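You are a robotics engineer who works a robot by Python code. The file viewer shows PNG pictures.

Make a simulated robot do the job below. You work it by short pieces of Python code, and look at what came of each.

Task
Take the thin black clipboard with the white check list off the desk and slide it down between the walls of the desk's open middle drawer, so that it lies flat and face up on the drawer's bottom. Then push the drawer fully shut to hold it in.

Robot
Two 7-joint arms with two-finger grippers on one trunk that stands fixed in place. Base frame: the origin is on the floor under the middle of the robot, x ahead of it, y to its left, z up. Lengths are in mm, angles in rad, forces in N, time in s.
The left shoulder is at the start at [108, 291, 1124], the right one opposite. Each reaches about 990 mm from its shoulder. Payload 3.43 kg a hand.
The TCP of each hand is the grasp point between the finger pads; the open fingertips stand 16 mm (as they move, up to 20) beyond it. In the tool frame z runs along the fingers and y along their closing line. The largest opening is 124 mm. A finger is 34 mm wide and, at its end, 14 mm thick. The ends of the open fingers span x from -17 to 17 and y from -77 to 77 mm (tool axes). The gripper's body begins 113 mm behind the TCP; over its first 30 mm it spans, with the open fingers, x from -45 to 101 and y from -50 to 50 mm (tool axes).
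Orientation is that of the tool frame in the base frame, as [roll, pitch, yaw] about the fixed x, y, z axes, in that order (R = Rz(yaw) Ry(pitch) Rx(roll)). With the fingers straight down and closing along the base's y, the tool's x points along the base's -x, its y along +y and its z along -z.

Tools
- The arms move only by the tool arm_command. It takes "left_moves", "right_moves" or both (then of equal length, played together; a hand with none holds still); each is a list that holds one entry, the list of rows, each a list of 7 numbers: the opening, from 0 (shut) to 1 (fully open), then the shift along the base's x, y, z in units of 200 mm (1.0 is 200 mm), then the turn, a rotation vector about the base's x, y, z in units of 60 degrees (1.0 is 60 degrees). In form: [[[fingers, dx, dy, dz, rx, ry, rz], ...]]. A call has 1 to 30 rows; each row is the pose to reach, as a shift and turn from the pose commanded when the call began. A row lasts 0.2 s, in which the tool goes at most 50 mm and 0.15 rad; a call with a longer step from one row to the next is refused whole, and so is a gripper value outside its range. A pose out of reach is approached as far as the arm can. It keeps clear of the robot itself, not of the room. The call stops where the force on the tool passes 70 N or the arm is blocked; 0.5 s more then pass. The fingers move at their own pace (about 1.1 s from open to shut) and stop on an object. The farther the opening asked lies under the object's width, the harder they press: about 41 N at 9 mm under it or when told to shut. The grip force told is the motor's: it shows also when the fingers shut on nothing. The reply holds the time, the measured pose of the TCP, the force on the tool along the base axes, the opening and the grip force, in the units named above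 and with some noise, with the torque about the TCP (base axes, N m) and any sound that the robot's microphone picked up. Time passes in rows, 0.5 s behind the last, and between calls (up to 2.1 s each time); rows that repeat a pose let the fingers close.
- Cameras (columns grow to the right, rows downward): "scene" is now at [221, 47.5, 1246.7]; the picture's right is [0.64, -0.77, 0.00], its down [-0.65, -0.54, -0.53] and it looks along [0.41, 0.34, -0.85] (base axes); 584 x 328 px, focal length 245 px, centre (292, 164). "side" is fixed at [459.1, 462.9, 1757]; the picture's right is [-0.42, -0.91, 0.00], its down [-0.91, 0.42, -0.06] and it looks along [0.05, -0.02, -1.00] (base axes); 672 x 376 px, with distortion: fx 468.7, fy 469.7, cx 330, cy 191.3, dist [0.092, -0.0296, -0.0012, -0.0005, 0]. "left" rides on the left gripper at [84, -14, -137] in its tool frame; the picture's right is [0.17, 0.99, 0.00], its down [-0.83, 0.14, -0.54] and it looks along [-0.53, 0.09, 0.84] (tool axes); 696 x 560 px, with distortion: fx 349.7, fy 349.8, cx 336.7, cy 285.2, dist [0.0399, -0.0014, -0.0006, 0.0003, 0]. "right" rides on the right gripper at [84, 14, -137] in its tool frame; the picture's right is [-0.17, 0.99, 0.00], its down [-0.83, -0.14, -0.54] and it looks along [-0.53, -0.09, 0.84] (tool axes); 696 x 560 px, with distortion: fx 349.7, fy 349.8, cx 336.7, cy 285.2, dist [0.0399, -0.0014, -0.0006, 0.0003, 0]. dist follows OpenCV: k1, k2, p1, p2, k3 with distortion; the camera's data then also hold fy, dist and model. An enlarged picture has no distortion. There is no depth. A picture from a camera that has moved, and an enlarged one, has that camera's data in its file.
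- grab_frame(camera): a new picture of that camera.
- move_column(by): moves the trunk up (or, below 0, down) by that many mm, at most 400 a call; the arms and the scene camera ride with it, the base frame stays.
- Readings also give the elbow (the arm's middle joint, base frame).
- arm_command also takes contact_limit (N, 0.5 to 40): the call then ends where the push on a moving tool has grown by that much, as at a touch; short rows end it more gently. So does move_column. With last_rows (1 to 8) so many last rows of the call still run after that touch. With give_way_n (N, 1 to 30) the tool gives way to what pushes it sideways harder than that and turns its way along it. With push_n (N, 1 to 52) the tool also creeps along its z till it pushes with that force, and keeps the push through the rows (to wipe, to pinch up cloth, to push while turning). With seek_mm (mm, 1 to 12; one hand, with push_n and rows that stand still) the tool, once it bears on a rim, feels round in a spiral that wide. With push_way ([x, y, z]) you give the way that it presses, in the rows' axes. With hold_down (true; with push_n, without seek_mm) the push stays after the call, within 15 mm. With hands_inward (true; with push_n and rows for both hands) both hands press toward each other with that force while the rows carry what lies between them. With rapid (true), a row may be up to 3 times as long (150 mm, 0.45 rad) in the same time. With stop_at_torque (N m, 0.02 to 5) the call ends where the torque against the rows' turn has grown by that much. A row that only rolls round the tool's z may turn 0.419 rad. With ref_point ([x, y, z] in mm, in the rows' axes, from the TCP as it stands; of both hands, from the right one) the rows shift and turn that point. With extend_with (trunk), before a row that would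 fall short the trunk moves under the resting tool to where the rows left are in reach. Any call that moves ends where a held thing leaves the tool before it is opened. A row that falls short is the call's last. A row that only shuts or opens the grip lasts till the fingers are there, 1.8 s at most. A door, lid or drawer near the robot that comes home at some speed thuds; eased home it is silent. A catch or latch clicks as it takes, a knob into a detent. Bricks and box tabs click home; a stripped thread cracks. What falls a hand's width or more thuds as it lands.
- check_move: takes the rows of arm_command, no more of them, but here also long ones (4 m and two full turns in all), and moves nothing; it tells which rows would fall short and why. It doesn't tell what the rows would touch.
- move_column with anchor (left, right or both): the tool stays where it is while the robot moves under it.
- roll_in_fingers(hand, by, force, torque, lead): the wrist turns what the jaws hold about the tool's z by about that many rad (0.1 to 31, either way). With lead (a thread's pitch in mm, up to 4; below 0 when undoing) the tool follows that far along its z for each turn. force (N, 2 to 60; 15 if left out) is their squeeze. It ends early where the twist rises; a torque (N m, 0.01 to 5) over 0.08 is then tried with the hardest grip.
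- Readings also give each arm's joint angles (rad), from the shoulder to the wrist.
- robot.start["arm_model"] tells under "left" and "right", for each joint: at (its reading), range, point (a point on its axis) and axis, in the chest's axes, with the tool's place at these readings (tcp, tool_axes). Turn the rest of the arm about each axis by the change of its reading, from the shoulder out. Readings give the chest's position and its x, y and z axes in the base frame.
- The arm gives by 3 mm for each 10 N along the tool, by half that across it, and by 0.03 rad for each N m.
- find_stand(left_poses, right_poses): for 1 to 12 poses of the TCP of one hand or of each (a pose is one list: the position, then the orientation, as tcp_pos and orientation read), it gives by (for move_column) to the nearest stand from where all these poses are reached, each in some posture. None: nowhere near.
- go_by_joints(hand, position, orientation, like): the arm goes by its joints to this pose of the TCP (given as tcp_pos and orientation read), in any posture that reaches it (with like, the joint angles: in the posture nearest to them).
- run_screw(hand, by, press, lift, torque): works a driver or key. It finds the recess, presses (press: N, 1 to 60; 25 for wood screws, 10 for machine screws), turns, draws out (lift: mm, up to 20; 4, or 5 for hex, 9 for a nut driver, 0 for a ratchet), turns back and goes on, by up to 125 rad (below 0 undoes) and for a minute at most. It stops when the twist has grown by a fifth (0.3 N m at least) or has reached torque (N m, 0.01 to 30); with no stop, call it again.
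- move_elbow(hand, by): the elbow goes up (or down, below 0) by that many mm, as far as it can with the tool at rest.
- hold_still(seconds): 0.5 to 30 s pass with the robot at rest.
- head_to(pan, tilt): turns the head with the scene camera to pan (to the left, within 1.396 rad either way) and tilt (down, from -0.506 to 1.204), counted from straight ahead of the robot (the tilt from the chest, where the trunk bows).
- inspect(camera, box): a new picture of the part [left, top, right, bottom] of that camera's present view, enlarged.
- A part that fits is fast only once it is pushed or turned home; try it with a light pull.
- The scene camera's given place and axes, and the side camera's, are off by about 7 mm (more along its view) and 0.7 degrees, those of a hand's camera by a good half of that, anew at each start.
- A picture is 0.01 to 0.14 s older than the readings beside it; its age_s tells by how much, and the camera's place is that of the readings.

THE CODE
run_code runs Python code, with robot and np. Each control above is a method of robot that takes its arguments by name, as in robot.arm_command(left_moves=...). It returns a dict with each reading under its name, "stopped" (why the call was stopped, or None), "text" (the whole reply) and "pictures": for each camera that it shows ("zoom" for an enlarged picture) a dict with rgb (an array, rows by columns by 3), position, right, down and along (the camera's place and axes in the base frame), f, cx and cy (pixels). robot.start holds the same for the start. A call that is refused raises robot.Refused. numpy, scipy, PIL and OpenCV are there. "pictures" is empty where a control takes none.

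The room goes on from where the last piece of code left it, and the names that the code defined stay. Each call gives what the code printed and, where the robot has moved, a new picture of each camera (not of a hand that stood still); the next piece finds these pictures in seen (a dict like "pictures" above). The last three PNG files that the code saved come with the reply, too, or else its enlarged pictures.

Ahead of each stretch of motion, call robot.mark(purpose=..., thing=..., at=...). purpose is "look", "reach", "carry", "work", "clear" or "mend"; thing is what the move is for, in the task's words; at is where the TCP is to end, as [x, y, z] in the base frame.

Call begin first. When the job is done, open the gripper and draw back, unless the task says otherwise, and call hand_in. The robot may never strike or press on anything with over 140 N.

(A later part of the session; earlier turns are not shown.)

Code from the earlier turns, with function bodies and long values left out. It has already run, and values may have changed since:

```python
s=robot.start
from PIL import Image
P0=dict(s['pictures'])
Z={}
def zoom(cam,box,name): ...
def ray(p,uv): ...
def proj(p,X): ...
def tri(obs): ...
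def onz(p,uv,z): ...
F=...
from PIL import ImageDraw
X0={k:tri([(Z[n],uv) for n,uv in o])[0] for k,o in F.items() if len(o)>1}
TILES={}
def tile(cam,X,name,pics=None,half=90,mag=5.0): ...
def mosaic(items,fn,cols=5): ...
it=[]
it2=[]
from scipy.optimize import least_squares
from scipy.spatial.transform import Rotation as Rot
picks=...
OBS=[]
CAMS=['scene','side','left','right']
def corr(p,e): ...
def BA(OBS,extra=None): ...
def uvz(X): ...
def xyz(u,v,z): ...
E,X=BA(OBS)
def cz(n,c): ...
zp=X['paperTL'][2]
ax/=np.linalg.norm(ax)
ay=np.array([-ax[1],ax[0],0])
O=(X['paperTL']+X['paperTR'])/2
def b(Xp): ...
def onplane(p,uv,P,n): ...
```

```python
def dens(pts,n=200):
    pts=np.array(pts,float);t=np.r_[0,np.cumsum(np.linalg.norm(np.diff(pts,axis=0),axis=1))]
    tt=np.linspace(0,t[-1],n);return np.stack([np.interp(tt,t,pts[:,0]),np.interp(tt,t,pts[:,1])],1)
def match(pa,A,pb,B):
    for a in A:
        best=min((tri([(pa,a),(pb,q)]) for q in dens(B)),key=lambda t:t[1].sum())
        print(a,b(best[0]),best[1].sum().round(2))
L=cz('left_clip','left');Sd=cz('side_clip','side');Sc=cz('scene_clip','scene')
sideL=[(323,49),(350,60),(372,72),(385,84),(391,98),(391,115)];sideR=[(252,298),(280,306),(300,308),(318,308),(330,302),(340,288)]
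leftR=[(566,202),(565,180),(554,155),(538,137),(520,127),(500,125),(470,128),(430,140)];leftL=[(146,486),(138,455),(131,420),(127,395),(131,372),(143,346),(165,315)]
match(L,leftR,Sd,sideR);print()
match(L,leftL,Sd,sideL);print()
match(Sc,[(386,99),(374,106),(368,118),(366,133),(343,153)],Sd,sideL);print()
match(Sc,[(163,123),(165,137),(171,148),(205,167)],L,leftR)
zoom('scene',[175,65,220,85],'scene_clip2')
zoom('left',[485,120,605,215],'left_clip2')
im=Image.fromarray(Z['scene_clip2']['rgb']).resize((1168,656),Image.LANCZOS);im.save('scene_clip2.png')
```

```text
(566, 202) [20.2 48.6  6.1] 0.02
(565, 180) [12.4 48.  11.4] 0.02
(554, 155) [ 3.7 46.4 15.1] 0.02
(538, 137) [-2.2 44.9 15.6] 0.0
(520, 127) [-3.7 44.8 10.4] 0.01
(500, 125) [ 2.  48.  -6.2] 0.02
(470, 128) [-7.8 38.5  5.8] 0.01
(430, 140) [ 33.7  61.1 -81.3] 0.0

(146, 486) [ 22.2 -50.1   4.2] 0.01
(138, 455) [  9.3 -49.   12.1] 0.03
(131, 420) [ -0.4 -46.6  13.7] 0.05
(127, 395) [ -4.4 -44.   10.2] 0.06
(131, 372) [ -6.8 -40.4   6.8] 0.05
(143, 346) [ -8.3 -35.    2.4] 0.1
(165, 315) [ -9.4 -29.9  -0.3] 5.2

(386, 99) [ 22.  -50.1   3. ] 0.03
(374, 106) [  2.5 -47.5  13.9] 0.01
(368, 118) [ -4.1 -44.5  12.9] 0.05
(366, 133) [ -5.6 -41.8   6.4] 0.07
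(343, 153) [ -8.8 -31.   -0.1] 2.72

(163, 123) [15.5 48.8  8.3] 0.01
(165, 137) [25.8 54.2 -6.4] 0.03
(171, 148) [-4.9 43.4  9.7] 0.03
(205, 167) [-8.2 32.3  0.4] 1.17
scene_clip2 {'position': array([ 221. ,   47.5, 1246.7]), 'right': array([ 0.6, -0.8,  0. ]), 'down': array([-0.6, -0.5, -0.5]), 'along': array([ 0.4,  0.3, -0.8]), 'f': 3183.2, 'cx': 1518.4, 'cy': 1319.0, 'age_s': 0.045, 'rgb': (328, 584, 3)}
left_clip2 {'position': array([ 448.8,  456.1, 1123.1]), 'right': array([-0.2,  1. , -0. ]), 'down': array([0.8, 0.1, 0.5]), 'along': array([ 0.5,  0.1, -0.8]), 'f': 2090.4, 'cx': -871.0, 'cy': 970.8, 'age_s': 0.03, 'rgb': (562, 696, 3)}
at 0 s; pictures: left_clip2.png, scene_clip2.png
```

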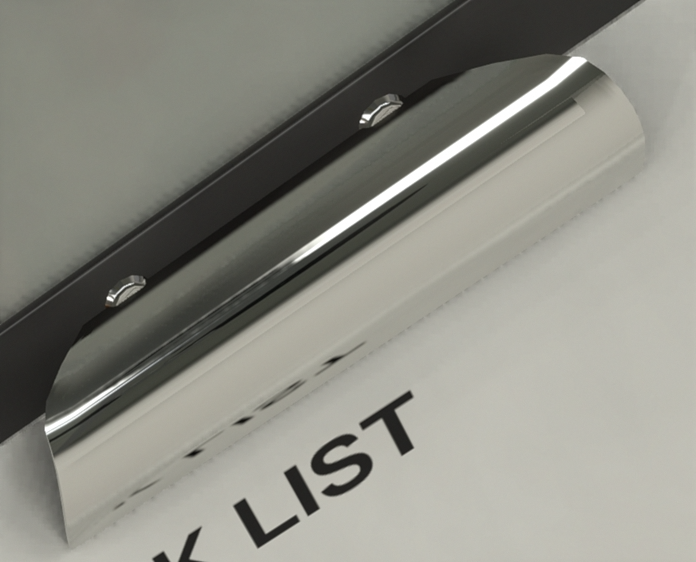

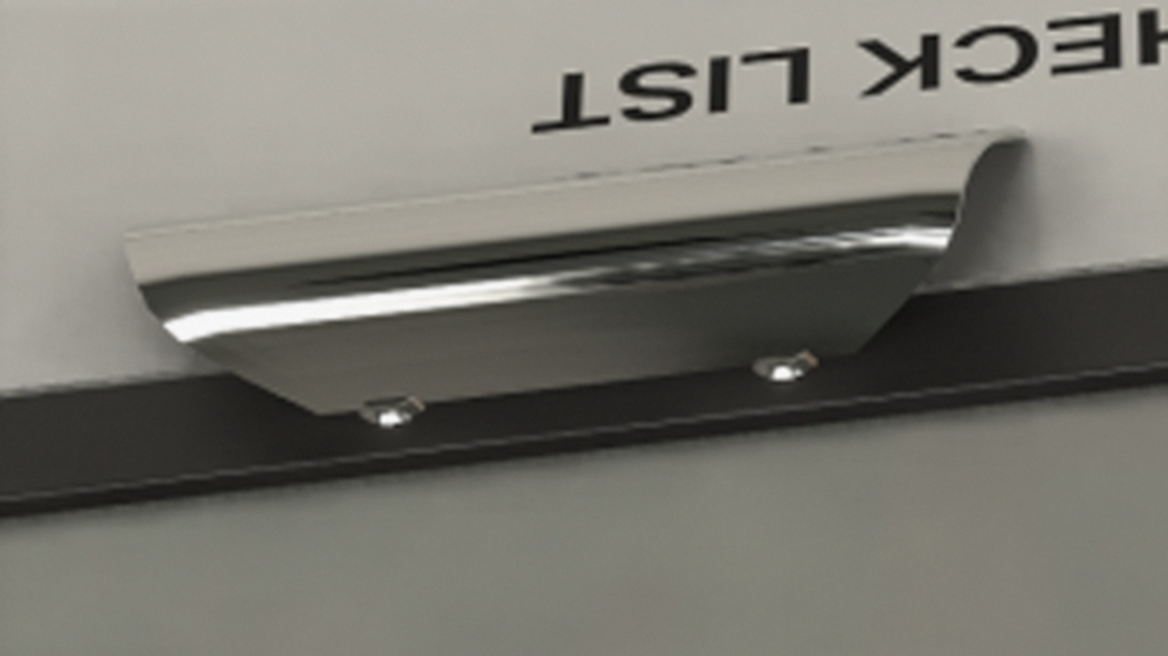

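```python
def Rof(o): return Rot.from_euler('xyz',o).as_matrix()
Rr=Rof(s['right_orientation']);pr=np.array(s['right_tcp_pos'])
p=cz('right_fing','right')
for uv,xx in [((443,488),14),((456,290),14),((340,267),-14),((360,110),-14),((349,281),-11),((366,112),-11),((432,448),11),((446,278),11)]:
    Xp=onplane(p,uv,pr+Rr[:,0]*xx,Rr[:,0]);print(uv,Rr.T@(Xp-pr))
def Rdown(yaw,tilt=0):
    # fingers down; camera side (tool x) points back against heading yaw; tilt leans fingertips forward along the heading
    return (Rot.from_euler('z',yaw,degrees=True)*Rot.from_euler('y',-tilt,degrees=True)).as_matrix()@np.diag([-1.,1,-1])
def pose(p,R): return [float(a) for a in p]+[float(a) for a in Rot.from_matrix(R).as_euler('xyz')]
G=O+10*ax+[0,0,18]
print(G,uvz(G))
for yaw in (0,180):
  for nm,ps in [('grasp',[pose(G,Rdown(50+yaw))]),('place',[pose(xyz(410,540,308),Rdown(45+yaw))]),('entry',[pose(xyz(410,440,520),Rdown(45+yaw))]),('all',[pose(G,Rdown(50+yaw)),pose(xyz(410,540,308),Rdown(45+yaw)),pose(xyz(410,440,520),Rdown(45+yaw))])]:
    print(yaw,nm,robot.find_stand(left_poses=ps)['text'])
```

```text
(443, 488) [ 14.  -35.7 -57.4]
(456, 290) [ 14.  -41.9 -34.4]
(340, 267) [-14.  -81.5  15.3]
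(360, 110) [-14.  -93.   53.7]
(349, 281) [-11.  -76.3   7.5]
(366, 112) [-11.  -88.5  47. ]
(432, 448) [ 11.  -40.1 -49.5]
(446, 278) [ 11.  -45.8 -28. ]
[508.2 664.1 788.2] [-110.3  828.9  788.2]
0 grasp by: 0.0
0 place by: -200.0
0 entry by: -100.0
0 all by: None
180 grasp by: 0.0
180 place by: -200.0
180 entry by: -100.0
180 all by: None
at 0 s; pictures: scene, side
```

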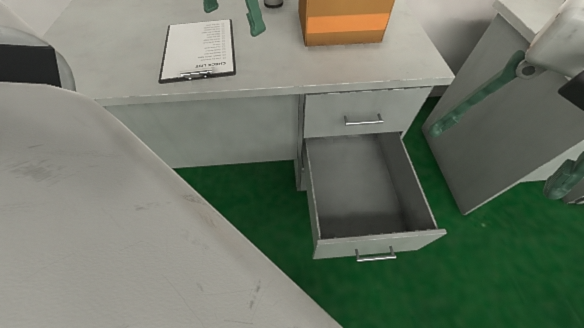

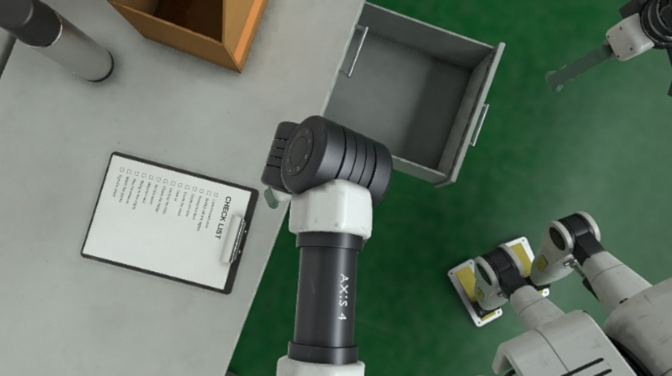

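```python
for uv,xx in [((443,488),-14),((456,290),-14),((340,267),14),((360,110),14),((349,281),11),((366,112),11),((432,448),-11),((446,278),-11),((340,50),13),((470,270),-16)]:
    Xp=onplane(p,uv,pr+Rr[:,0]*xx,Rr[:,0]);print(uv,Rr.T@(Xp-pr))
AM=s['arm_model']
def fk(hand,q,cp,ca):
    m=AM[hand];R=np.eye(3);t=np.zeros(3);pts=[]
    for i in range(7):
        P=np.array(m['point'][i]);a=np.array(m['axis'][i]);a=a/np.linalg.norm(a)
        pts.append(R@P+t)
        Ri=Rot.from_rotvec(a*(q[i]-m['at'][i])).as_matrix()
        t=R@(P-Ri@P)+t;R=R@Ri
    C=np.array(ca).T;cp=np.array(cp)
    return C@(R@np.array(m['tcp'])+t)+cp,C@R@np.array(m['tool_axes']).T,np.array(pts)@C.T+cp
def ik(hand,p,R,q0,cp,ca,w=0.02):
    rg=np.array(AM[hand]['range'])
    def r(q):
        pp,RR,_=fk(hand,q,cp,ca)
        return np.r_[(pp-p)/100,Rot.from_matrix(RR@R.T).as_rotvec()*3,w*(q-q0)]
    S=least_squares(r,np.clip(q0,rg[:,0]+1e-3,rg[:,1]-1e-3),bounds=(rg[:,0],rg[:,1]))
    return S.x,np.linalg.norm(S.fun[:3])*100,np.linalg.norm(S.fun[3:6])/3
cp,ca=s['chest position'],s['chest axes']
for h in('left','right'): print(fk(h,s[h+'_joint angles'],cp,ca))
def rows_to(p0,R0,poses):
    return [[float(g)]+[float(a) for a in (np.array(p)-p0)/200]+[float(a) for a in Rot.from_matrix(R@R0.T).as_rotvec()/(np.pi/3)] for g,p,R in poses]
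pl=np.array(s['left_tcp_pos']);Rl=Rof(s['left_orientation'])
r=robot.check_move(left_moves=[rows_to(pl,Rl,[(1,G+[0,0,60],Rdown(50)),(1,G,Rdown(50)),(1,G+[0,0,30],Rdown(50)),(1,xyz(60,560,820),Rdown(47)),(1,xyz(410,430,820),Rdown(45)),(1,xyz(410,430,520),Rdown(45)),(1,xyz(410,540,308),Rdown(45))])])
print(r['text'])
```

```text
(443, 488) [-14.  -56.4 -25. ]
(456, 290) [-14.  -65.1   7.3]
(340, 267) [ 14.  -53.5 -28.8]
(360, 110) [ 14.  -61.7  -1.5]
(349, 281) [ 11.  -54.9 -26.4]
(366, 112) [ 11.  -64.2   3.8]
(432, 448) [-11.  -57.1 -22.7]
(446, 278) [-11.  -64.5   5.4]
(340, 50) [ 13.  -70.2  14.9]
(470, 270) [-16.  -66.2  14. ]
(array([531. , 469.7, 984.8]), array([[-1.,  0., -0.],
       [ 0.,  1.,  0.],
       [ 0.,  0., -1.]]), array([[ 106.5,  216. , 1123.5],
       [ 106.5,  291. , 1123.5],
       [ 144.6,  378.1, 1188.9],
       [ 263.5,  569.9, 1339.5],
       [ 503.1,  437.7, 1298. ],
       [ 531.5,  469.3, 1229.9],
       [ 531.4,  469.4, 1174.9]]))
(array([511. , -32.8, 991.9]), array([[-1., -0.,  0.],
       [-0.,  1., -0.],
       [-0., -0., -1.]]), array([[ 106.7, -216.1, 1123.5],
       [ 106.7, -291. , 1123.5],
       [ 192.6, -302.5, 1199.8],
       [ 402.3, -299.6, 1371.7],
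       [ 462.7,  -38.9, 1300.9],
       [ 510.8,  -32.6, 1236.8],
       [ 510.9,  -32.7, 1181.9]]))
left hand would fall short: row 4, 5, 6, 7 (row 4: joint 5, 7 at its end (1 is at the shoulder); short by 191.0 mm and 0.035 rad; the last pose is in reach with the trunk moved by -200.0 mm; with extend_with the robot looks for a place from which the rows are in reach)
at 0 s; pictures: scene, side
```

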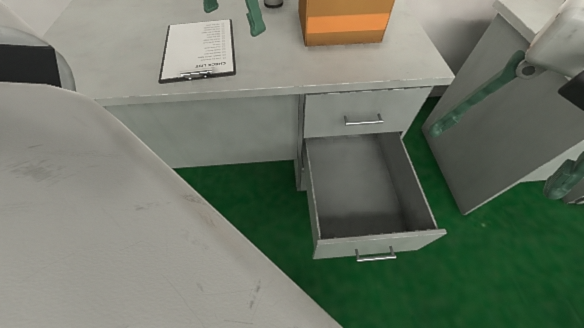

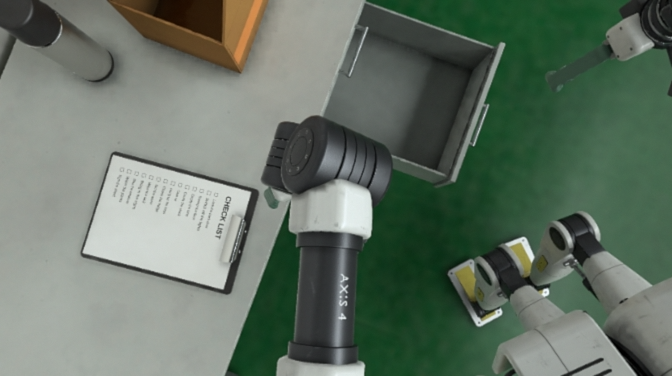

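```python
zoom('side',[420,180,672,376],'side_legs')
ps=corr(P0['side'],E['side'])
for uv,z in [((448,271),20),((478,326),20),((523,238),20),((549,294),20),((470,260),20),((485,275),120),((560,240),120),((560,240),450),((590,220),450),((530,300),450),((500,350),900)]:
    print(uv,onz(ps,uv,z))
r=robot.check_move(left_moves=[rows_to(pl,Rl,[(1,G+[0,0,60],Rdown(-130)),(1,G,Rdown(-130)),(1,G+[0,0,30],Rdown(-130)),(1,xyz(60,560,820),Rdown(-133)),(1,xyz(400,410,820),Rdown(-135)),(1,xyz(400,420,620),Rdown(-135)),(1,xyz(400,450,520),Rdown(-135)),(1,xyz(400,500,308),Rdown(-135))])])
print(r['text'])
q=np.array(s['left_joint angles'])
np.set_printoptions(precision=2)
for pp,yw in [(pl,-45),(pl,-90),(G,-130),(xyz(60,560,820),-133),(xyz(400,410,820),-135),(xyz(400,420,620),-135)]:
    q,e1,e2=ik('left',pp,Rdown(yw),q,cp,ca);print(q,round(e1,1),fk('left',q,cp,ca)[2][3])
np.set_printoptions(precision=1)
```

```text
side_legs {'position': array([ 459.1,  462.9, 1757. ]), 'right': array([-0.4, -0.9,  0. ]), 'down': array([-0.9,  0.4, -0.1]), 'along': array([ 0.1, -0. , -1. ]), 'f': 917.4, 'cx': 13.3, 'cy': 21.8, 'age_s': 0.049, 'rgb': (378, 672, 3)}
(448, 271) [108.2 146.5  20. ]
(478, 326) [-111.5  135.    20. ]
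(523, 238) [ 103.6 -151.8   20. ]
(549, 294) [-113.1 -145.    20. ]
(470, 260) [110.9  56.6  20. ]
(485, 275) [ 64.4  56.3 120. ]
(560, 240) [  66.9 -225.5  120. ]
(560, 240) [146.2 -86.4 450. ]
(590, 220) [ 161.8 -182.9  450. ]
(530, 300) [ 34.9  59.  450. ]
(500, 350) [125.4 285.7 900. ]
left hand would fall short: row 5, 6, 7, 8 (row 5: joint 2, 5 at its end (1 is at the shoulder); short by 211.0 mm and 0.017 rad; the last pose is in reach with the trunk moved by -150.0 mm; with extend_with the robot looks for a place from which the rows are in reach)
[ 0.15  2.32  0.51  1.85 -1.25  0.58  1.53] 0.0 [ 260.79  561.48 1351.8 ]
[ 0.19  2.37  0.42  1.86 -1.17  0.61  0.77] 0.0 [ 257.82  550.74 1365.83]
[-0.06  2.17  0.01  1.57 -0.78  0.44 -0.28] 0.0 [ 272.1   607.85 1269.31]
[-0.06  2.48  0.37  2.35 -0.74  0.12  0.58] 0.0 [ 329.68  517.36 1342.66]
[-0.91  2.57  1.56  1.99 -1.23 -0.01  0.63] 99.4 [ 446.59  473.7  1129.86]
[-1.15  2.57  1.35  1.84 -0.93 -0.26  0.36] 114.7 [ 436.08  474.38 1040.84]
at 0 s; pictures: scene, side, side_legs.png
```

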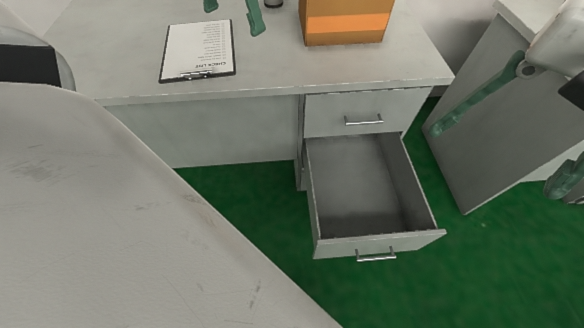

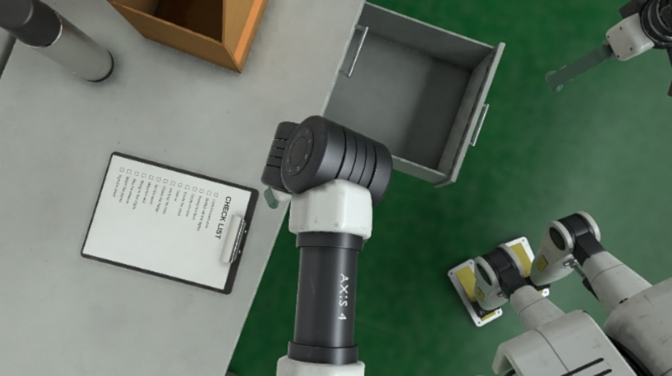

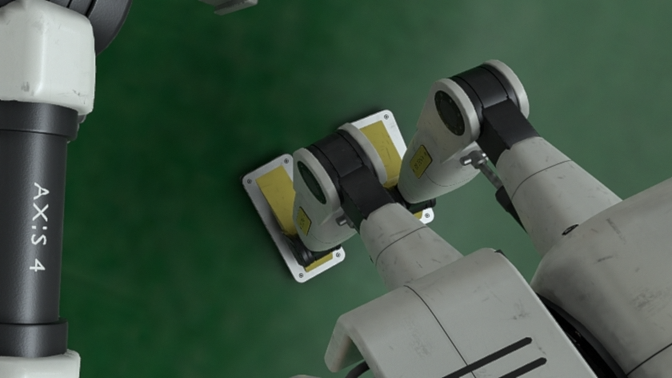

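```python
import time
def rod(a,t):
    K=np.array([[0,-a[2],a[1]],[a[2],0,-a[0]],[-a[1],a[0],0]]);return np.eye(3)+np.sin(t)*K+(1-np.cos(t))*K@K
MM={h:dict(P=np.array(AM[h]['point']),A=np.array(AM[h]['axis'])/np.linalg.norm(AM[h]['axis'],axis=1)[:,None],at=np.array(AM[h]['at']),rg=np.array(AM[h]['range']),tcp=np.array(AM[h]['tcp']),T=np.array(AM[h]['tool_axes']).T) for h in('left','right')}
def fkj(h,q,cp,ca):
    m=MM[h];R=np.array(ca).T.copy();t=np.array(cp,float);pts=np.zeros((7,3));axs=np.zeros((7,3))
    for i in range(7):
        P=m['P'][i];pts[i]=R@P+t;axs[i]=R@m['A'][i]
        Ri=rod(m['A'][i],q[i]-m['at'][i]);t=R@(P-Ri@P)+t;R=R@Ri
    p=R@m['tcp']+t
    return p,R@m['T'],pts,np.r_[np.cross(axs,p-pts).T/300,axs.T]
def ik2(h,p,R,q,cp,ca,n=60,mg=0.03,center=0.0):
    rg=MM[h]['rg'];q=np.clip(np.array(q,float),rg[:,0]+mg,rg[:,1]-mg)
    for k in range(n):
        pp,RR,pts,J=fkj(h,q,cp,ca)
        e=np.r_[(p-pp)/300,Rot.from_matrix(R@RR.T).as_rotvec()]
        if np.linalg.norm(e)<1e-3 and k>0: break
        Jp=J.T@np.linalg.inv(J@J.T+1e-3*np.eye(6));dq=Jp@e
        if center and k==0:
            g=1/(q-rg[:,0])**2-1/(rg[:,1]-q)**2;d=(np.eye(7)-Jp@J)@g*center;dq+=d*min(1,0.05/(np.abs(d).max()+1e-9))
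        act=((q+dq<rg[:,0]+mg)|(q+dq>rg[:,1]-mg))&((q<rg[:,0]+mg+1e-6)|(q>rg[:,1]-mg-1e-6))
        if act.any():
            J2=J*(~act);dq=J2.T@np.linalg.solve(J2@J2.T+1e-3*np.eye(6),e)
        dq*=min(1,0.4/(np.abs(dq).max()+1e-9));q=np.clip(q+dq,rg[:,0]+mg,rg[:,1]-mg)
    return q,np.linalg.norm(e),pts
rng=np.random.default_rng(0)
def allik(h,p,R,cp,ca,N=80):
    rg=MM[h]['rg'];out=[]
    for i in range(N):
        q,e,pts=ik2(h,p,R,rng.uniform(rg[:,0],rg[:,1]),cp,ca)
        if e<3e-3 and all(np.abs(q-o[0]).max()>0.2 for o in out): out.append((q,pts))
    return sorted(out,key=lambda o:-o[1][3][2])
np.set_printoptions(precision=2)
for nm,pp,R,dz in [('start',pl,Rl,0),('grasp',G,Rdown(-130),0),('mid',xyz(60,560,820),Rdown(-133),0),('above',xyz(400,410,820),Rdown(-135),0),('above620',xyz(400,420,620),Rdown(-135),-200),('place',xyz(400,490,308),Rdown(-135),-200)]:
    print(nm)
    for q,pts in allik('left',pp,R,np.array(cp)+[0,0,dz],ca): print('  ',q,pts[3].round(0))
```

```text
start
   [ 0.27  2.54  0.16  1.89 -0.86  0.69  2.44] [ 252.  506. 1409.]
   [ 0.22  2.41  0.35  1.87 -1.09  0.64  2.37] [ 255.  540. 1379.]
   [ 0.11  2.28  0.6   1.84 -1.33  0.55  2.3 ] [ 264.  571. 1337.]
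grasp
   [-0.14  2.51 -0.44  1.63 -0.09  0.55  0.08] [ 341.  529. 1317.]
   [2.9  0.49 2.51 1.62 0.26 0.54 0.26] [ 380.  487. 1313.]
   [-0.09  2.39 -0.29  1.62 -0.35  0.53 -0.06] [ 313.  560. 1308.]
   [-0.06  2.29 -0.16  1.6  -0.55  0.5  -0.16] [ 293.  584. 1293.]
   [-0.06  2.18 -0.01  1.58 -0.76  0.45 -0.27] [ 274.  606. 1272.]
   [2.65 0.29 2.17 1.57 0.85 0.42 0.56] [ 441.  426. 1260.]
   [-0.12  2.03  0.27  1.53 -1.04  0.34 -0.41] [ 251.  633. 1230.]
   [2.46 0.21 1.92 1.5  1.18 0.27 0.72] [ 468.  401. 1203.]
   [-0.24  1.94  0.52  1.5  -1.2   0.26 -0.48] [ 241.  645. 1199.]
   [ 2.86  1.23 -2.54  1.49 -1.24  0.23 -0.5 ] [ 239.  647. 1191.]
   [-0.36  1.88  0.74  1.48 -1.3   0.19 -0.52] [ 237.  650. 1178.]
   [2.32 0.18 1.75 1.46 1.39 0.13 0.81] [ 478.  391. 1158.]
   [-0.54  1.85  1.    1.45 -1.39  0.12 -0.56] [ 234.  654. 1157.]
   [ 2.51  1.31 -2.01  1.44 -1.43  0.1  -0.57] [ 233.  655. 1148.]
mid
   [-0.03  2.53  0.31  2.35 -0.67  0.13  0.59] [ 332.  502. 1355.]
   [-0.12  2.38  0.51  2.35 -0.89  0.12  0.57] [ 326.  546. 1312.]
   [-0.37  2.19  0.92  2.35 -1.23  0.09  0.55] [ 324.  590. 1235.]
   [-0.57  2.13  1.19  2.34 -1.39  0.08  0.55] [ 324.  602. 1193.]
   [ 2.56  1.02 -1.94  2.34 -1.39  0.08  0.55] [ 324.  603. 1191.]
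above
   [ 2.84 -0.21 -2.47  1.63 -0.5   0.56  1.08] [ 423.  191. 1321.]
   [ 2.68 -0.08 -2.2   1.59 -0.89  0.46  0.89] [ 456.  234. 1278.]
   [ 2.48  0.01 -1.9   1.52 -1.26  0.28  0.72] [ 481.  264. 1214.]
above620
   [ 2.82 -0.18 -2.45  1.62 -0.55  0.55  1.04] [ 429.  201. 1116.]
   [ 2.59 -0.02 -2.08  1.55 -1.06  0.39  0.79] [ 469.  254. 1051.]
   [ 2.47  0.02 -1.89  1.5  -1.27  0.28  0.7 ] [ 482.  269. 1011.]
place
   [ 1.98 -0.15 -2.42  0.87 -0.77  0.28  0.47] [467. 211. 811.]
   [ 1.9  -0.11 -2.19  0.8  -0.93  0.15  0.27] [462. 223. 790.]
   [ 1.84 -0.08 -1.98  0.74 -1.04  0.01  0.12] [456. 230. 771.]
   [ 1.7  -0.06 -1.51  0.64 -1.19 -0.36 -0.18] [440. 238. 736.]
   [ 1.59 -0.05 -1.15  0.61 -1.21 -0.68 -0.39] [425. 242. 711.]
   [ 1.19 -0.37 -0.25  0.81  0.92 -1.36 -2.86] [319. 144. 637.]
   [ 1.27 -0.12 -0.4   0.83 -0.88 -1.38 -1.09] [353. 234. 632.]
   [ 1.15 -0.17 -0.34  0.97 -0.38 -1.5  -1.6 ] [317. 217. 609.]
   [ 1.12 -0.24 -0.38  0.97  0.37 -1.5  -2.28] [304. 188. 608.]
at 0 s; pictures: none, as the robot has not moved
```

```python
def selfrange(h,p,R,q,cp,ca):
    q,e,_=ik2(h,p,R,q,cp,ca,mg=0.0)
    if e>3e-3: return None,None
    rg=MM[h]['rg'];best=(-1,q);S=[]
    for sg in(1,-1):
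        qq=q.copy();prev=None
        for k in range(100):
            J=fkj(h,qq,cp,ca)[3];nv=np.linalg.svd(J)[2][-1]
            nv=nv*np.sign(nv@prev) if prev is not None else nv*sg*np.sign(nv[2])
            prev=nv;m=min((qq-rg[:,0]).min(),(rg[:,1]-qq).min())
            if m>best[0]: best=(m,qq.copy())
            q2=qq+0.03*nv
            if (q2<rg[:,0]).any() or (q2>rg[:,1]).any(): break
            qq,e,_=ik2(h,p,R,q2,cp,ca,mg=0.0)
    return best
qg=np.array([2.7,1.27,-2.3,1.47,-1.34,0.17,-0.54])
for dz in(0,40,70,100,130): print(dz,selfrange('left',G+[0,0,dz],Rdown(-130),qg,cp,ca))
q=qg
for u,v,z in [(-110,829,815),(-90,760,815),(-50,680,815),(10,600,815),(90,520,815),(180,460,815),(280,425,810),(380,415,790),(400,415,700),(400,415,620),(400,440,520)]:
    m,q2=selfrange('left',xyz(u,v,z),Rdown(-133),q,cp,ca);print(u,v,z,xyz(u,v,z),m,q2)
    if q2 is not None:q=q2
q0=np.array(s['left_joint angles']);q1=selfrange('left',G+[0,0,70],Rdown(-130),qg,cp,ca)[1]
for t in np.linspace(0,1,11):
    pp,RR,pts,_=fkj('left',q0+(q1-q0)*t,cp,ca);print(pp.round(0),uvz(pp).round(0),RR[:,2],pts[3].round(0))
```

```text
0 (np.float64(0.1603640913267126), array([ 2.77,  1.26, -2.39,  1.48, -1.31,  0.19, -0.52]))
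40 (np.float64(0.07333471090771582), array([ 2.89,  1.25, -2.41,  1.48, -1.39,  0.21, -0.54]))
70 (np.float64(0.007141091385733267), array([ 2.96,  1.24, -2.42,  1.47, -1.46,  0.23, -0.55]))
100 (None, None)
130 (None, None)
-110 829 815 [508.41 663.97 815.  ] 0.10578483130240857 [ 2.86  1.25 -2.43  1.48 -1.36  0.21 -0.58]
-90 760 815 [473.76 601.04 815.  ] 0.04073868513617218 [ 2.91  1.34 -2.37  1.78 -1.43  0.12 -0.36]
-50 680 815 [445.48 516.19 815.  ] 0.05431419454048414 [ 2.91  1.32 -2.34  2.08 -1.41  0.09 -0.05]
10 600 815 [431.34 417.19 815.  ] 0.1518858725535539 [ 2.82  1.14 -2.27  2.3  -1.31  0.08  0.33]
90 520 815 [431.34 304.06 815.  ] 0.12937612816440813 [ 2.55  0.87 -1.95  2.38 -1.34  0.07  0.73]
180 460 815 [452.55 197.99 815.  ] 0.24244685150383205 [ 2.57  0.53 -1.97  2.27 -1.22  0.1   0.95]
280 425 810 [498.51 102.53 810.  ] 0.3684362892521831 [ 2.6   0.24 -2.03  2.   -1.09  0.19  0.97]
380 415 790 [562.15  24.75 790.  ] 0.4090092212810457 [ 2.55  0.01 -2.08  1.62 -1.04  0.3   0.86]
400 415 700 [576.29  10.61 700.  ] 0.3611793393391672 [ 2.31 -0.04 -2.06  1.43 -1.09  0.16  0.73]
400 415 620 [576.29  10.61 620.  ] 0.34881711713150215 [ 2.1  -0.05 -2.03  1.26 -1.11  0.03  0.6 ]
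400 440 520 [593.97  28.28 520.  ] 0.3324035696315895 [ 1.81 -0.07 -1.84  0.88 -1.13 -0.16  0.22]
[531. 470. 985.] [ 43. 708. 985.] [-0.  0. -1.] [ 263.  570. 1340.]
[ 499.  569. 1004.] [ -49.  755. 1004.] [ 0.07  0.01 -1.  ] [ 191.  601. 1337.]
[456. 639. 993.] [-130.  774.  993.] [ 0.12 -0.02 -0.99] [ 131.  628. 1311.]
[419. 677. 956.] [-182.  775.  956.] [ 0.15 -0.09 -0.98] [  90.  649. 1267.]
[401. 684. 905.] [-200.  767.  905.] [ 0.17 -0.18 -0.97] [  74.  664. 1216.]
[404. 668. 854.] [-187.  758.  854.] [ 0.16 -0.27 -0.95] [  81.  674. 1169.]
[422. 641. 815.] [-155.  752.  815.] [ 0.13 -0.32 -0.94] [ 107.  677. 1135.]
[447. 617. 795.] [-120.  753.  795.] [ 0.08 -0.33 -0.94] [ 145.  675. 1121.]
[474. 609. 794.] [-95. 766. 794.] [ 0.04 -0.28 -0.96] [ 184.  669. 1129.]
[496. 623. 814.] [-90. 792. 814.] [ 0.01 -0.16 -0.99] [ 215.  660. 1158.]
[508. 664. 858.] [-110.  829.  858.] [-0. -0. -1.] [ 230.  648. 1204.]
at 0 s; pictures: none, as the robot has not moved
```

```python
tipsT=np.array([[x,y,18] for x in(-17,17) for y in(-77,77)])
def jpath(q0,q1):
    zs=[];ps_=[];ti=[]
    for t in np.linspace(0,1,21):
        pp,RR,pts,_=fkj('left',q0+(q1-q0)*t,cp,ca);zs.append((pp+tipsT@RR.T)[:,2].min());ps_.append(pp);ti.append(np.degrees(np.arccos(-RR[2,2].clip(-1,1))))
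    ps_=np.array(ps_);d=ps_[-1]-ps_[0];tt=np.clip((ps_-ps_[0])@d/(d@d),0,1)
    return min(zs),ps_[-1,2]-ps_[:,2].min(),np.linalg.norm(ps_-ps_[0]-tt[:,None]*d,axis=1).max(),np.linalg.norm(np.diff(ps_,axis=0),axis=1).sum(),max(ti)
for du,dv in[(0,0),(40,0),(30,30)]:
 for dz in(90,120):
  for tl in(8,16):
    pt=G+xyz(du,dv,dz);R=Rdown(-130,-tl)
    m,q1=selfrange('left',pt,R,qg,cp,ca)
    if q1 is None: print(du,dv,dz,tl,None);continue
    print(du,dv,dz,tl,round(m,2),q1,np.round(jpath(q0,q1)))
```

```text
0 0 90 8 None
0 0 90 16 None
0 0 120 8 None
0 0 120 16 None
40 0 90 8 0.01 [ 2.96  1.23 -2.34  1.63 -1.45  0.1  -0.37] [779.  71. 140. 572.  17.]
40 0 90 16 0.01 [ 2.96  1.29 -2.29  1.77 -1.46 -0.08 -0.28] [783.  64. 145. 560.  16.]
40 0 120 8 None
40 0 120 16 None
30 30 90 8 0.04 [ 2.92  1.2  -2.34  1.49 -1.43  0.12 -0.48] [770.  80. 141. 595.  18.]
30 30 90 16 0.04 [ 2.93  1.27 -2.29  1.65 -1.43 -0.07 -0.38] [777.  70. 147. 577.  16.]
30 30 120 8 None
30 30 120 16 None
at 0 s; pictures: none, as the robot has not moved
```

```python
from scipy.optimize import minimize
rg=MM['left']['rg']
def cost(q1,zmin,wr):
    a=jpath(q0,q1);pp,RR,_,_=fkj('left',q1,cp,ca)
    return np.linalg.norm(pp-G-[0,0,50])/100+wr*np.linalg.norm(Rot.from_matrix(RR@Rdown(-130).T).as_rotvec())**2+(max(0,zmin-a[0])/10)**2+(max(0,a[1]-30)/10)**2+(max(0,a[2]-170)/10)**2
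CAND=[]
for zmin,wr in[(815,3),(830,3),(830,8),(845,3)]:
    S=minimize(cost,np.array([2.85,1.1,-2.42,1.6,-1.3,0.23,-0.45]),args=(zmin,wr),bounds=list(zip(rg[:,0]+0.07,rg[:,1]-0.07)),method='L-BFGS-B',options=dict(maxiter=60))
    pp,RR,pts,_=fkj('left',S.x,cp,ca);CAND.append(S.x)
    print(zmin,wr,S.x,np.round(jpath(q0,S.x)),pp,uvz(pp),np.degrees(Rot.from_matrix(RR@Rdown(-130).T).as_rotvec()))
```

```text
815 3 [ 0.33  1.6   0.4   1.76 -1.4  -0.06 -0.54] [814.   0.  34. 251.  16.] [503.12 663.2  848.21] [-113.19  824.71  848.21] [  3.07 -15.5   -1.96]
830 3 [ 0.    1.8   0.58  1.73 -1.39 -0.01 -0.37] [830.   0.  21. 241.  11.] [505.22 663.15 851.39] [-111.67  826.16  851.39] [ 8.33 -7.69  1.23]
830 8 [-0.11  1.94  0.55  1.5  -1.35  0.28 -0.52] [830.   0.  23. 245.   2.] [508.17 664.12 847.5 ] [-110.28  828.94  847.5 ] [0. 0. 0.]
845 3 [ 2.8   1.27 -1.94  2.14 -1.4   0.3   0.22] [845.  30. 171. 449.  26.] [491.55 411.46 906.1 ] [ 56.63 638.52 906.1 ] [-12.58  -6.5    1.23]
at 0 s; pictures: none, as the robot has not moved
```

```python
def cost2(x,zmin):
    qa,qb=x[:7],x[7:]
    a=jpath(q0,qa);c=jpath(qa,qb);pp,RR,_,_=fkj('left',qb,cp,ca)
    return (a[3]+c[3]+1.5*np.linalg.norm(pp-G-[0,0,40]))/100+5*np.linalg.norm(Rot.from_matrix(RR@Rdown(-130).T).as_rotvec())**2+sum((max(0,zmin-k[0])/10)**2+(max(0,k[1]-20)/10)**2+(k[4]/40)**2 for k in(a,c))
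bd=list(zip(rg[:,0]+0.08,rg[:,1]-0.08));bd2=list(bd);bd2[0]=(2.4,bd[0][1])
C2=[]
for qa0 in(0.6,1.3):
    S=minimize(cost2,np.r_[[qa0,1.62,0.75-qa0,1.9,-1.38,0,0.3],[2.85,1.3,-2.3,1.6,-1.38,0.2,-0.45]],args=(830,),bounds=bd+bd2,method='L-BFGS-B',options=dict(maxiter=50))
    qa,qb=S.x[:7],S.x[7:];C2.append((qa,qb));print(S.fun)
    for qq,qp in((qa,q0),(qb,qa)):
        pp,RR,pts,_=fkj('left',qq,cp,ca);print(qq,np.round(jpath(qp,qq)),pp,uvz(pp),np.degrees(Rot.from_matrix(RR@Rdown(-130).T).as_rotvec()))
```

```text
4.08774578119489
[ 0.2   1.58  0.63  1.81 -1.39  0.06  0.28] [833.   0.  19. 185.  21.] [520.98 614.29 877.83] [-65.98 802.76 877.83] [-12.55 -16.94  40.95]
[ 2.83  1.57 -2.01  1.79 -1.39  0.03 -0.43] [829.   0.   2.  15.  21.] [521.68 627.72 872.97] [-74.98 812.75 872.97] [ -4.36 -19.95   2.17]
4.065061274098467
[ 0.12  1.59  0.72  1.86 -1.39  0.07  0.28] [839.   0.  12. 164.  21.] [520.93 595.02 883.79] [-52.39 789.1  883.79] [-12.38 -16.98  37.06]
[ 2.7   1.58 -1.89  1.81 -1.39 -0.01 -0.46] [829.   0.   5.  39.  21.] [520.35 630.52 871.41] [-77.9  813.79 871.41] [ -1.97 -20.48   0.09]
at 0 s; pictures: none, as the robot has not moved
```

```python
qa,qb=C2[1]
pa,Ra,_,_=fkj('left',qa,cp,ca);pb,Rb,_,_=fkj('left',qb,cp,ca)
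def show(r,h='left'):
    print('stopped',r['stopped'],'t',r['time']);
    print(h,np.array(r[h+'_tcp_pos']),'uvz',uvz(r[h+'_tcp_pos']),r[h+'_orientation'],'F',r[h+'_wrist_force'],'T',r[h+'_torque'],'open',r[h+'_opening'],'grip',r[h+'_grip_force'],'q',r[h+'_joint angles'],'elbow',r[h+'_elbow'])
robot.mark(purpose='reach',thing='clipboard',at=[float(a) for a in G])
r=robot.go_by_joints(hand='left',position=pose(pa,Ra)[:3],orientation=pose(pa,Ra)[3:],like=[float(a) for a in qa]);show(r)
qn=np.array(r['left_joint angles']);jp=jpath(qn,qb);print(np.round(jp),r['chest position'])
if jp[0]>815 and jp[2]<60:
    r=robot.go_by_joints(hand='left',position=pose(pb,Rb)[:3],orientation=pose(pb,Rb)[3:],like=[float(a) for a in qb]);print(r['text'])
```

```text
stopped None t 3.8
left [520.9 595.3 884.2] uvz [-52.61 789.27 884.2 ] [2.794, 0.094, 1.512] F [-0.8, 0.2, -0.4] T [0.02, 0.0, 0.02] open 124.1 grip 0.1 q [0.185, 1.593, 0.649, 1.859, -1.389, 0.075, 0.278] elbow [141.1, 675.2, 1139.2]
[829.   0.   4.  39.  21.] [92.7, 0.8, 1134.4]
time: 11.5
left_tcp_pos: [520.7, 630.0, 872.2]
left_orientation: [2.842, -0.193, 0.91]
left_wrist_force: [-0.2, -0.1, 1.0]
left_torque: [0.03, 0.01, -0.03]
left_opening: 124.1
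left_grip_force: 0.0
left_joint angles: [0.168, 1.56, 0.654, 1.812, -1.393, -0.014, -0.456]
left_elbow: [136.6, 675.9, 1127.3]
right_tcp_pos: [511.5, -32.2, 991.4]
right_orientation: [-3.142, 0.0, 3.14]
right_wrist_force: [-0.8, -0.2, 0.2]
right_torque: [0.03, 0.01, 0.02]
right_opening: 123.9
right_grip_force: 0.0
right_joint angles: [2.936, 0.099, -1.916, 1.789, -1.145, 0.644, -3.009]
right_elbow: [403.9, -301.8, 1371.2]
trunk travel left (down, up): [-273.0, 318.0]
chest position: [91.7, 0.4, 1137.1]
chest axes: [[0.8007, 0.0001, -0.599], [0.0, 1.0, 0.0001], [0.599, -0.0001, 0.8007]]
head pan, tilt: [0.7, 1.007]
at 12 s; pictures: scene, left, side
```

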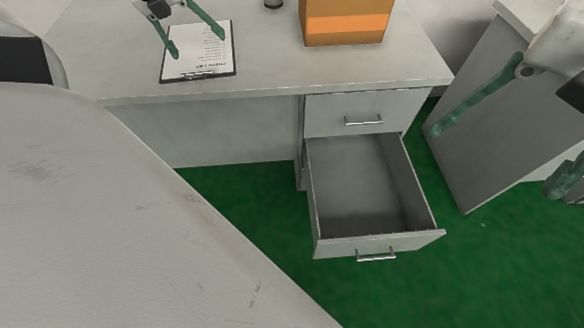

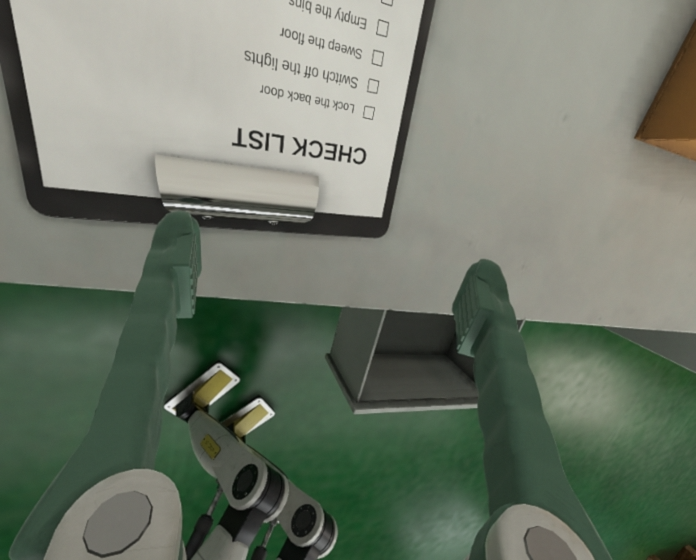

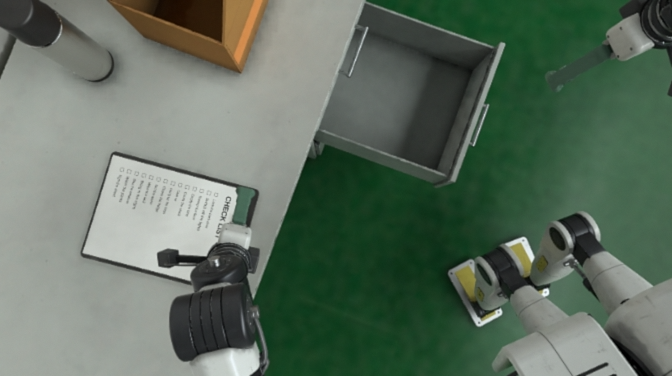

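```python
P1=dict(seen);r1=r
it=[]
for k in ['paperTL','paperTR','rivL','rivR','boxL','frontTopInnerL']:
    if tile('left',X[k],k+'_1',pics=P1) is not None: it.append((k+'_1','left'))
for k,Xk in [('clipFL',O+24*ax-50*ay),('clipFR',O+24*ax+50*ay)]:
    tile('left',Xk,k+'_1',pics=P1);it.append((k+'_1','left'))
mosaic(it,'m3.png',cols=4)
zoom('left',[140,130,340,250],'left_clip3')
zoom('left',[310,290,500,430],'left_dr3')
```

```text
left_clip3 {'position': array([ 512.9,  709.1, 1012.2]), 'right': array([ 0.81, -0.49,  0.32]), 'down': array([-0.59, -0.71,  0.38]), 'along': array([ 0.04, -0.5 , -0.87]), 'f': 1231.7, 'cx': 684.3, 'cy': 613.0, 'age_s': 0.035, 'rgb': (562, 696, 3)}
left_dr3 {'position': array([ 512.9,  709.1, 1012.2]), 'right': array([ 0.81, -0.49,  0.32]), 'down': array([-0.59, -0.71,  0.38]), 'along': array([ 0.04, -0.5 , -0.87]), 'f': 1290.8, 'cx': 98.5, 'cy': 6.4, 'age_s': 0.035, 'rgb': (562, 696, 3)}
at 12 s; pictures: m3.png, left_clip3.png, left_dr3.png
```

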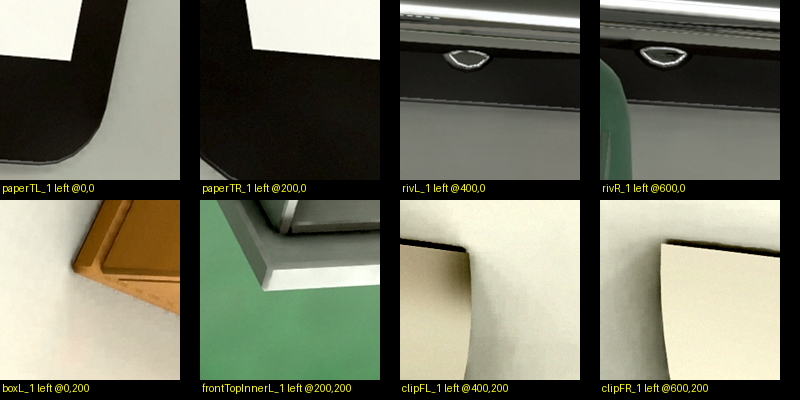

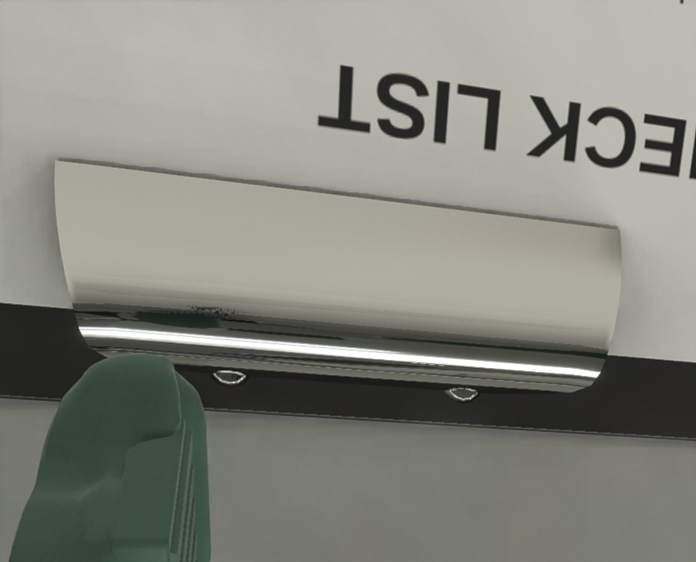

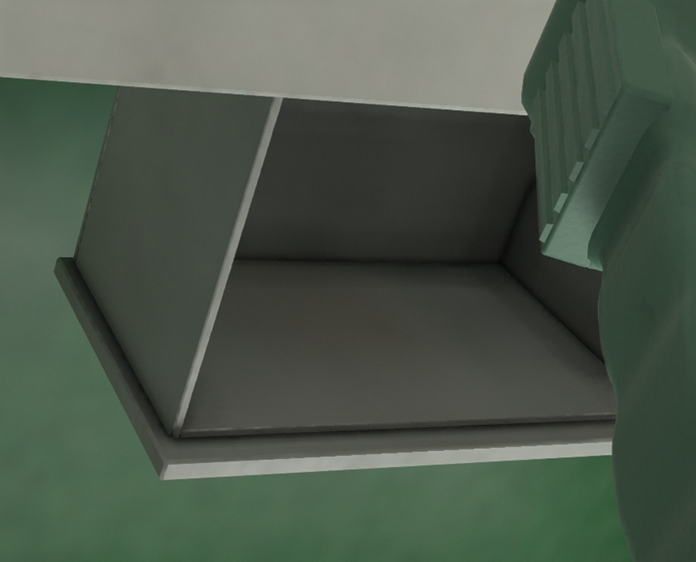

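```python
for k,(a,b_) in {'paperTL':(71,60),'paperTR':(253,49),'rivL':(467,58),'rivR':(663,56),'boxL':(72,267),'frontTopInnerL':(270,267)}.items():
    q=TILES[(k+'_1','left')];OBS.append((k,'left',q,(a-q['off'][0],b_-q['off'][1])))
OBS.append(('floorFR','left',Z['left_dr3'],(501,263)))
OBS+= [('clipFL','left',Z['left_clip3'],(618,228)),('clipFR','left',Z['left_clip3'],(56,160)),('clipFL','left',Z['left_clip'],(146,486)),('clipFR','left',Z['left_clip'],(566,204)),('clipFL','side',Z['side_clip'],(323,49)),('clipFR','side',Z['side_clip'],(252,298))]
np.set_printoptions(precision=1)
E,X=BA(OBS)
np.set_printoptions(precision=2)
zp=X['paperTL'][2]
ax=(X['paperBL']+X['paperBR']-X['paperTL']-X['paperTR']);ax[2]=0;ax/=np.linalg.norm(ax)
ay=np.array([-ax[1],ax[0],0]);O=(X['paperTL']+X['paperTR'])/2;yawB=np.degrees(np.arctan2(ax[1],ax[0]))
print(yawB,O,b(X['clipFL']),b(X['clipFR']))
G=O+10*ax+[0,0,18]
cp,ca=r1['chest position'],r1['chest axes'];qn=np.array(r1['left_joint angles'])
for u,v,z in [(-110,829,815),(-110,829,830),(-70,810,830),(-30,780,840),(0,760,850),(30,740,860),(-30,780,820),(0,700,840)]:
  for tl in(0,8):
    m,q1=selfrange('left',xyz(u,v,z),Rot.from_euler('y',-tl,degrees=True).as_matrix()@Rdown(-130),qg,cp,ca)
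    print(u,v,z,tl,None if q1 is None else (round(m,2),q1,np.round(jpath(qn,q1))))
```

```text
rms 0.44798827924401724
scene [-2.2  3.9 -0.6] [-3.9 -6.   1.5]
side [-3.3  0.9 -5.8] [2.5 1.5 2.7]
left [-0.  -0.3 -0.3] [-5.3  5.5 -3.7]
right [0.6 0.2 1.4] [-0.5 -2.8  2.7]
boxL [823.2 506.9 763.6] uv [223.7 940.5 763.6] [1.2 0.7 2.3]
clipFL [556.5 647.  767.4] uv [-64.  851.  767.4] [0.5 0.4 2.4]
clipFR [479.2 711.  768.1] uv [-163.9  841.6  768.1] [0.6 0.6 2.5]
deskR [991.   70.7 763.2] uv [650.7 750.8 763.2] [2.4 1.8 2.4]
floorFR [ 699.8 -147.2  277.6] uv [598.9 390.8 277.6] [2.1 4.4 5.8]
frontTopInnerL [418.9 120.9 479.3] uv [210.7 381.7 479.3] [1.1 1.7 3.1]
frontTopInnerR [ 705.5 -164.8  479.4] uv [615.4 382.3 479.4] [1.8 2.7 3.1]
handleL [481.5 -10.7 372. ] uv [348.  332.9 372. ] [1.5 2.2 4.9]
handleR [ 574.2 -103.9  372. ] uv [479.5 332.6 372. ] [1.8 2.6 4.9]
paperBL [773.8 820.5 767.6] uv [ -33.  1127.3  767.6] [1.3 1.2 2.3]
paperBR [611.8 955.7 767.7] uv [-243.2 1108.4  767.7] [1.4 1.8 2.3]
paperTL [582.7 592.3 767.7] uv [ -6.8 830.9 767.7] [0.5 0.4 2.3]
paperTR [421.5 727.2 767.7] uv [-216.2  812.2  767.7] [0.7 0.7 2.3]
rivL [512.3 637.8 767. ] uv [-88.8 813.2 767. ] [0.5 0.4 2.3]
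rivR [478.5 665.9 767. ] uv [-132.5  809.2  767. ] [0.6 0.5 2.3]
topdrawerBL [692.2 394.5 497.3] uv [210.5 768.4 497.3] [1.3 1.  3.6]
tophandleL [764.2 273.2 602.5] uv [347.2 733.6 602.5] [1.6 1.4 3.1]
tophandleR [858.2 180.1 602.4] uv [479.5 734.3 602.4] [2.1 1.7 3.1]
50.14268787799117 [502.12 659.75 767.7 ] [ 25.03 -49.92  -0.33] [24.65 50.39  0.41]
-110 829 815 0 (np.float64(0.11), array([ 2.86,  1.26, -2.42,  1.49, -1.36,  0.21, -0.53]), array([726.,  52., 109., 249.,  20.]))
-110 829 815 8 (np.float64(0.12), array([ 2.85,  1.42, -2.28,  1.61, -1.35,  0.06, -0.53]), array([766.,  14.,  51., 130.,  20.]))
-110 829 830 0 (np.float64(0.07), array([ 2.89,  1.25, -2.41,  1.49, -1.4 ,  0.21, -0.53]), array([734.,  59., 112., 246.,  20.]))
-110 829 830 8 (np.float64(0.08), array([ 2.88,  1.42, -2.27,  1.6 , -1.39,  0.07, -0.53]), array([774.,  19.,  52., 124.,  20.]))
-70 810 830 0 (np.float64(0.1), array([ 2.86,  1.21, -2.39,  1.57, -1.37,  0.22, -0.4 ]), array([729.,  62., 109., 270.,  20.]))
-70 810 830 8 (np.float64(0.11), array([ 2.84,  1.36, -2.26,  1.69, -1.36,  0.07, -0.39]), array([766.,  27.,  54., 153.,  20.]))
-30 780 840 0 (np.float64(0.1), array([ 2.85,  1.16, -2.35,  1.68, -1.36,  0.22, -0.25]), array([733.,  65., 102., 293.,  20.]))
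-30 780 840 8 (np.float64(0.12), array([ 2.85,  1.3 , -2.25,  1.81, -1.35,  0.08, -0.23]), array([764.,  36.,  56., 193.,  20.]))
0 760 850 0 (np.float64(0.11), array([ 2.85,  1.11, -2.32,  1.74, -1.36,  0.24, -0.14]), array([735.,  71., 103., 322.,  21.]))
0 760 850 8 (np.float64(0.12), array([ 2.84,  1.25, -2.23,  1.87, -1.34,  0.09, -0.11]), array([762.,  46.,  60., 232.,  20.]))
30 740 860 0 (np.float64(0.12), array([ 2.84,  1.05, -2.29,  1.79, -1.35,  0.26, -0.04]), array([736.,  78., 104., 355.,  23.]))
30 740 860 8 (np.float64(0.13), array([ 2.83,  1.18, -2.2 ,  1.92, -1.34,  0.1 , -0.  ]), array([760.,  56.,  66., 275.,  21.]))
-30 780 820 0 (np.float64(0.15), array([ 2.81,  1.16, -2.36,  1.68, -1.32,  0.2 , -0.24]), array([723.,  56.,  98., 294.,  20.]))
-30 780 820 8 (np.float64(0.16), array([ 2.81,  1.3 , -2.26,  1.81, -1.3 ,  0.05, -0.23]), array([753.,  28.,  52., 194.,  20.]))
0 700 840 0 (np.float64(0.1), array([ 2.86,  1.17, -2.29,  1.98, -1.37,  0.17,  0.04]), array([750.,  47.,  73., 295.,  20.]))
0 700 840 8 (np.float64(0.11), array([ 2.85,  1.29, -2.22,  2.09, -1.36,  0.03,  0.06]), array([772.,  27.,  41., 225.,  20.]))
at 12 s; pictures: none, as the robot has not moved
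```

```python
from scipy.spatial.transform import Slerp
pc,Rc=pb.copy(),Rb.copy()
Rg=Rdown(yawB-180)
def slerp(R0,R1,t): return Rot.from_rotvec(Rot.from_matrix(R1@R0.T).as_rotvec()*t).as_matrix()@R0
carry=[(1,G+[0,0,25],Rg),(1,xyz(-30,780,812),Rg),(1,xyz(60,600,812),Rdown(-133)),(1,xyz(250,440,812),Rdown(-135)),(1,xyz(400,415,780),Rdown(-135)),(1,xyz(400,420,620),Rdown(-135))]
for drop in(0,25,45):
    W=[(1,pc+[0,0,-drop*t],Rc) for t in(0.33,0.67,1)]
    p1=pc+[0,0,-drop];p2=G+[0,0,22]
    W+=[(1,p1+(p2-p1)*t,slerp(Rc,Rg,t)) for t in np.linspace(0.1,1,10)]
    W+=[(1,G,Rg)]+carry
    print(drop,robot.check_move(left_moves=[rows_to(pc,Rc,W)])['text'])
```

```text
0 left hand would fall short: row 18, 19, 20 (row 18: joint 2, 5 at its end (1 is at the shoulder); short by 66.0 mm and 0.0 rad; another posture of the arm reaches the last pose; with extend_with the robot looks for a place from which the rows are in reach)
25 left hand would fall short: row 18, 19, 20 (row 18: joint 2, 5 at its end (1 is at the shoulder); short by 66.0 mm and 0.0 rad; another posture of the arm reaches the last pose; with extend_with the robot looks for a place from which the rows are in reach)
45 left hand would fall short: row 18, 19, 20 (row 18: joint 2, 5 at its end (1 is at the shoulder); short by 66.0 mm and 0.0 rad; another posture of the arm reaches the last pose; with extend_with the robot looks for a place from which the rows are in reach)
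at 12 s; pictures: scene, side
```

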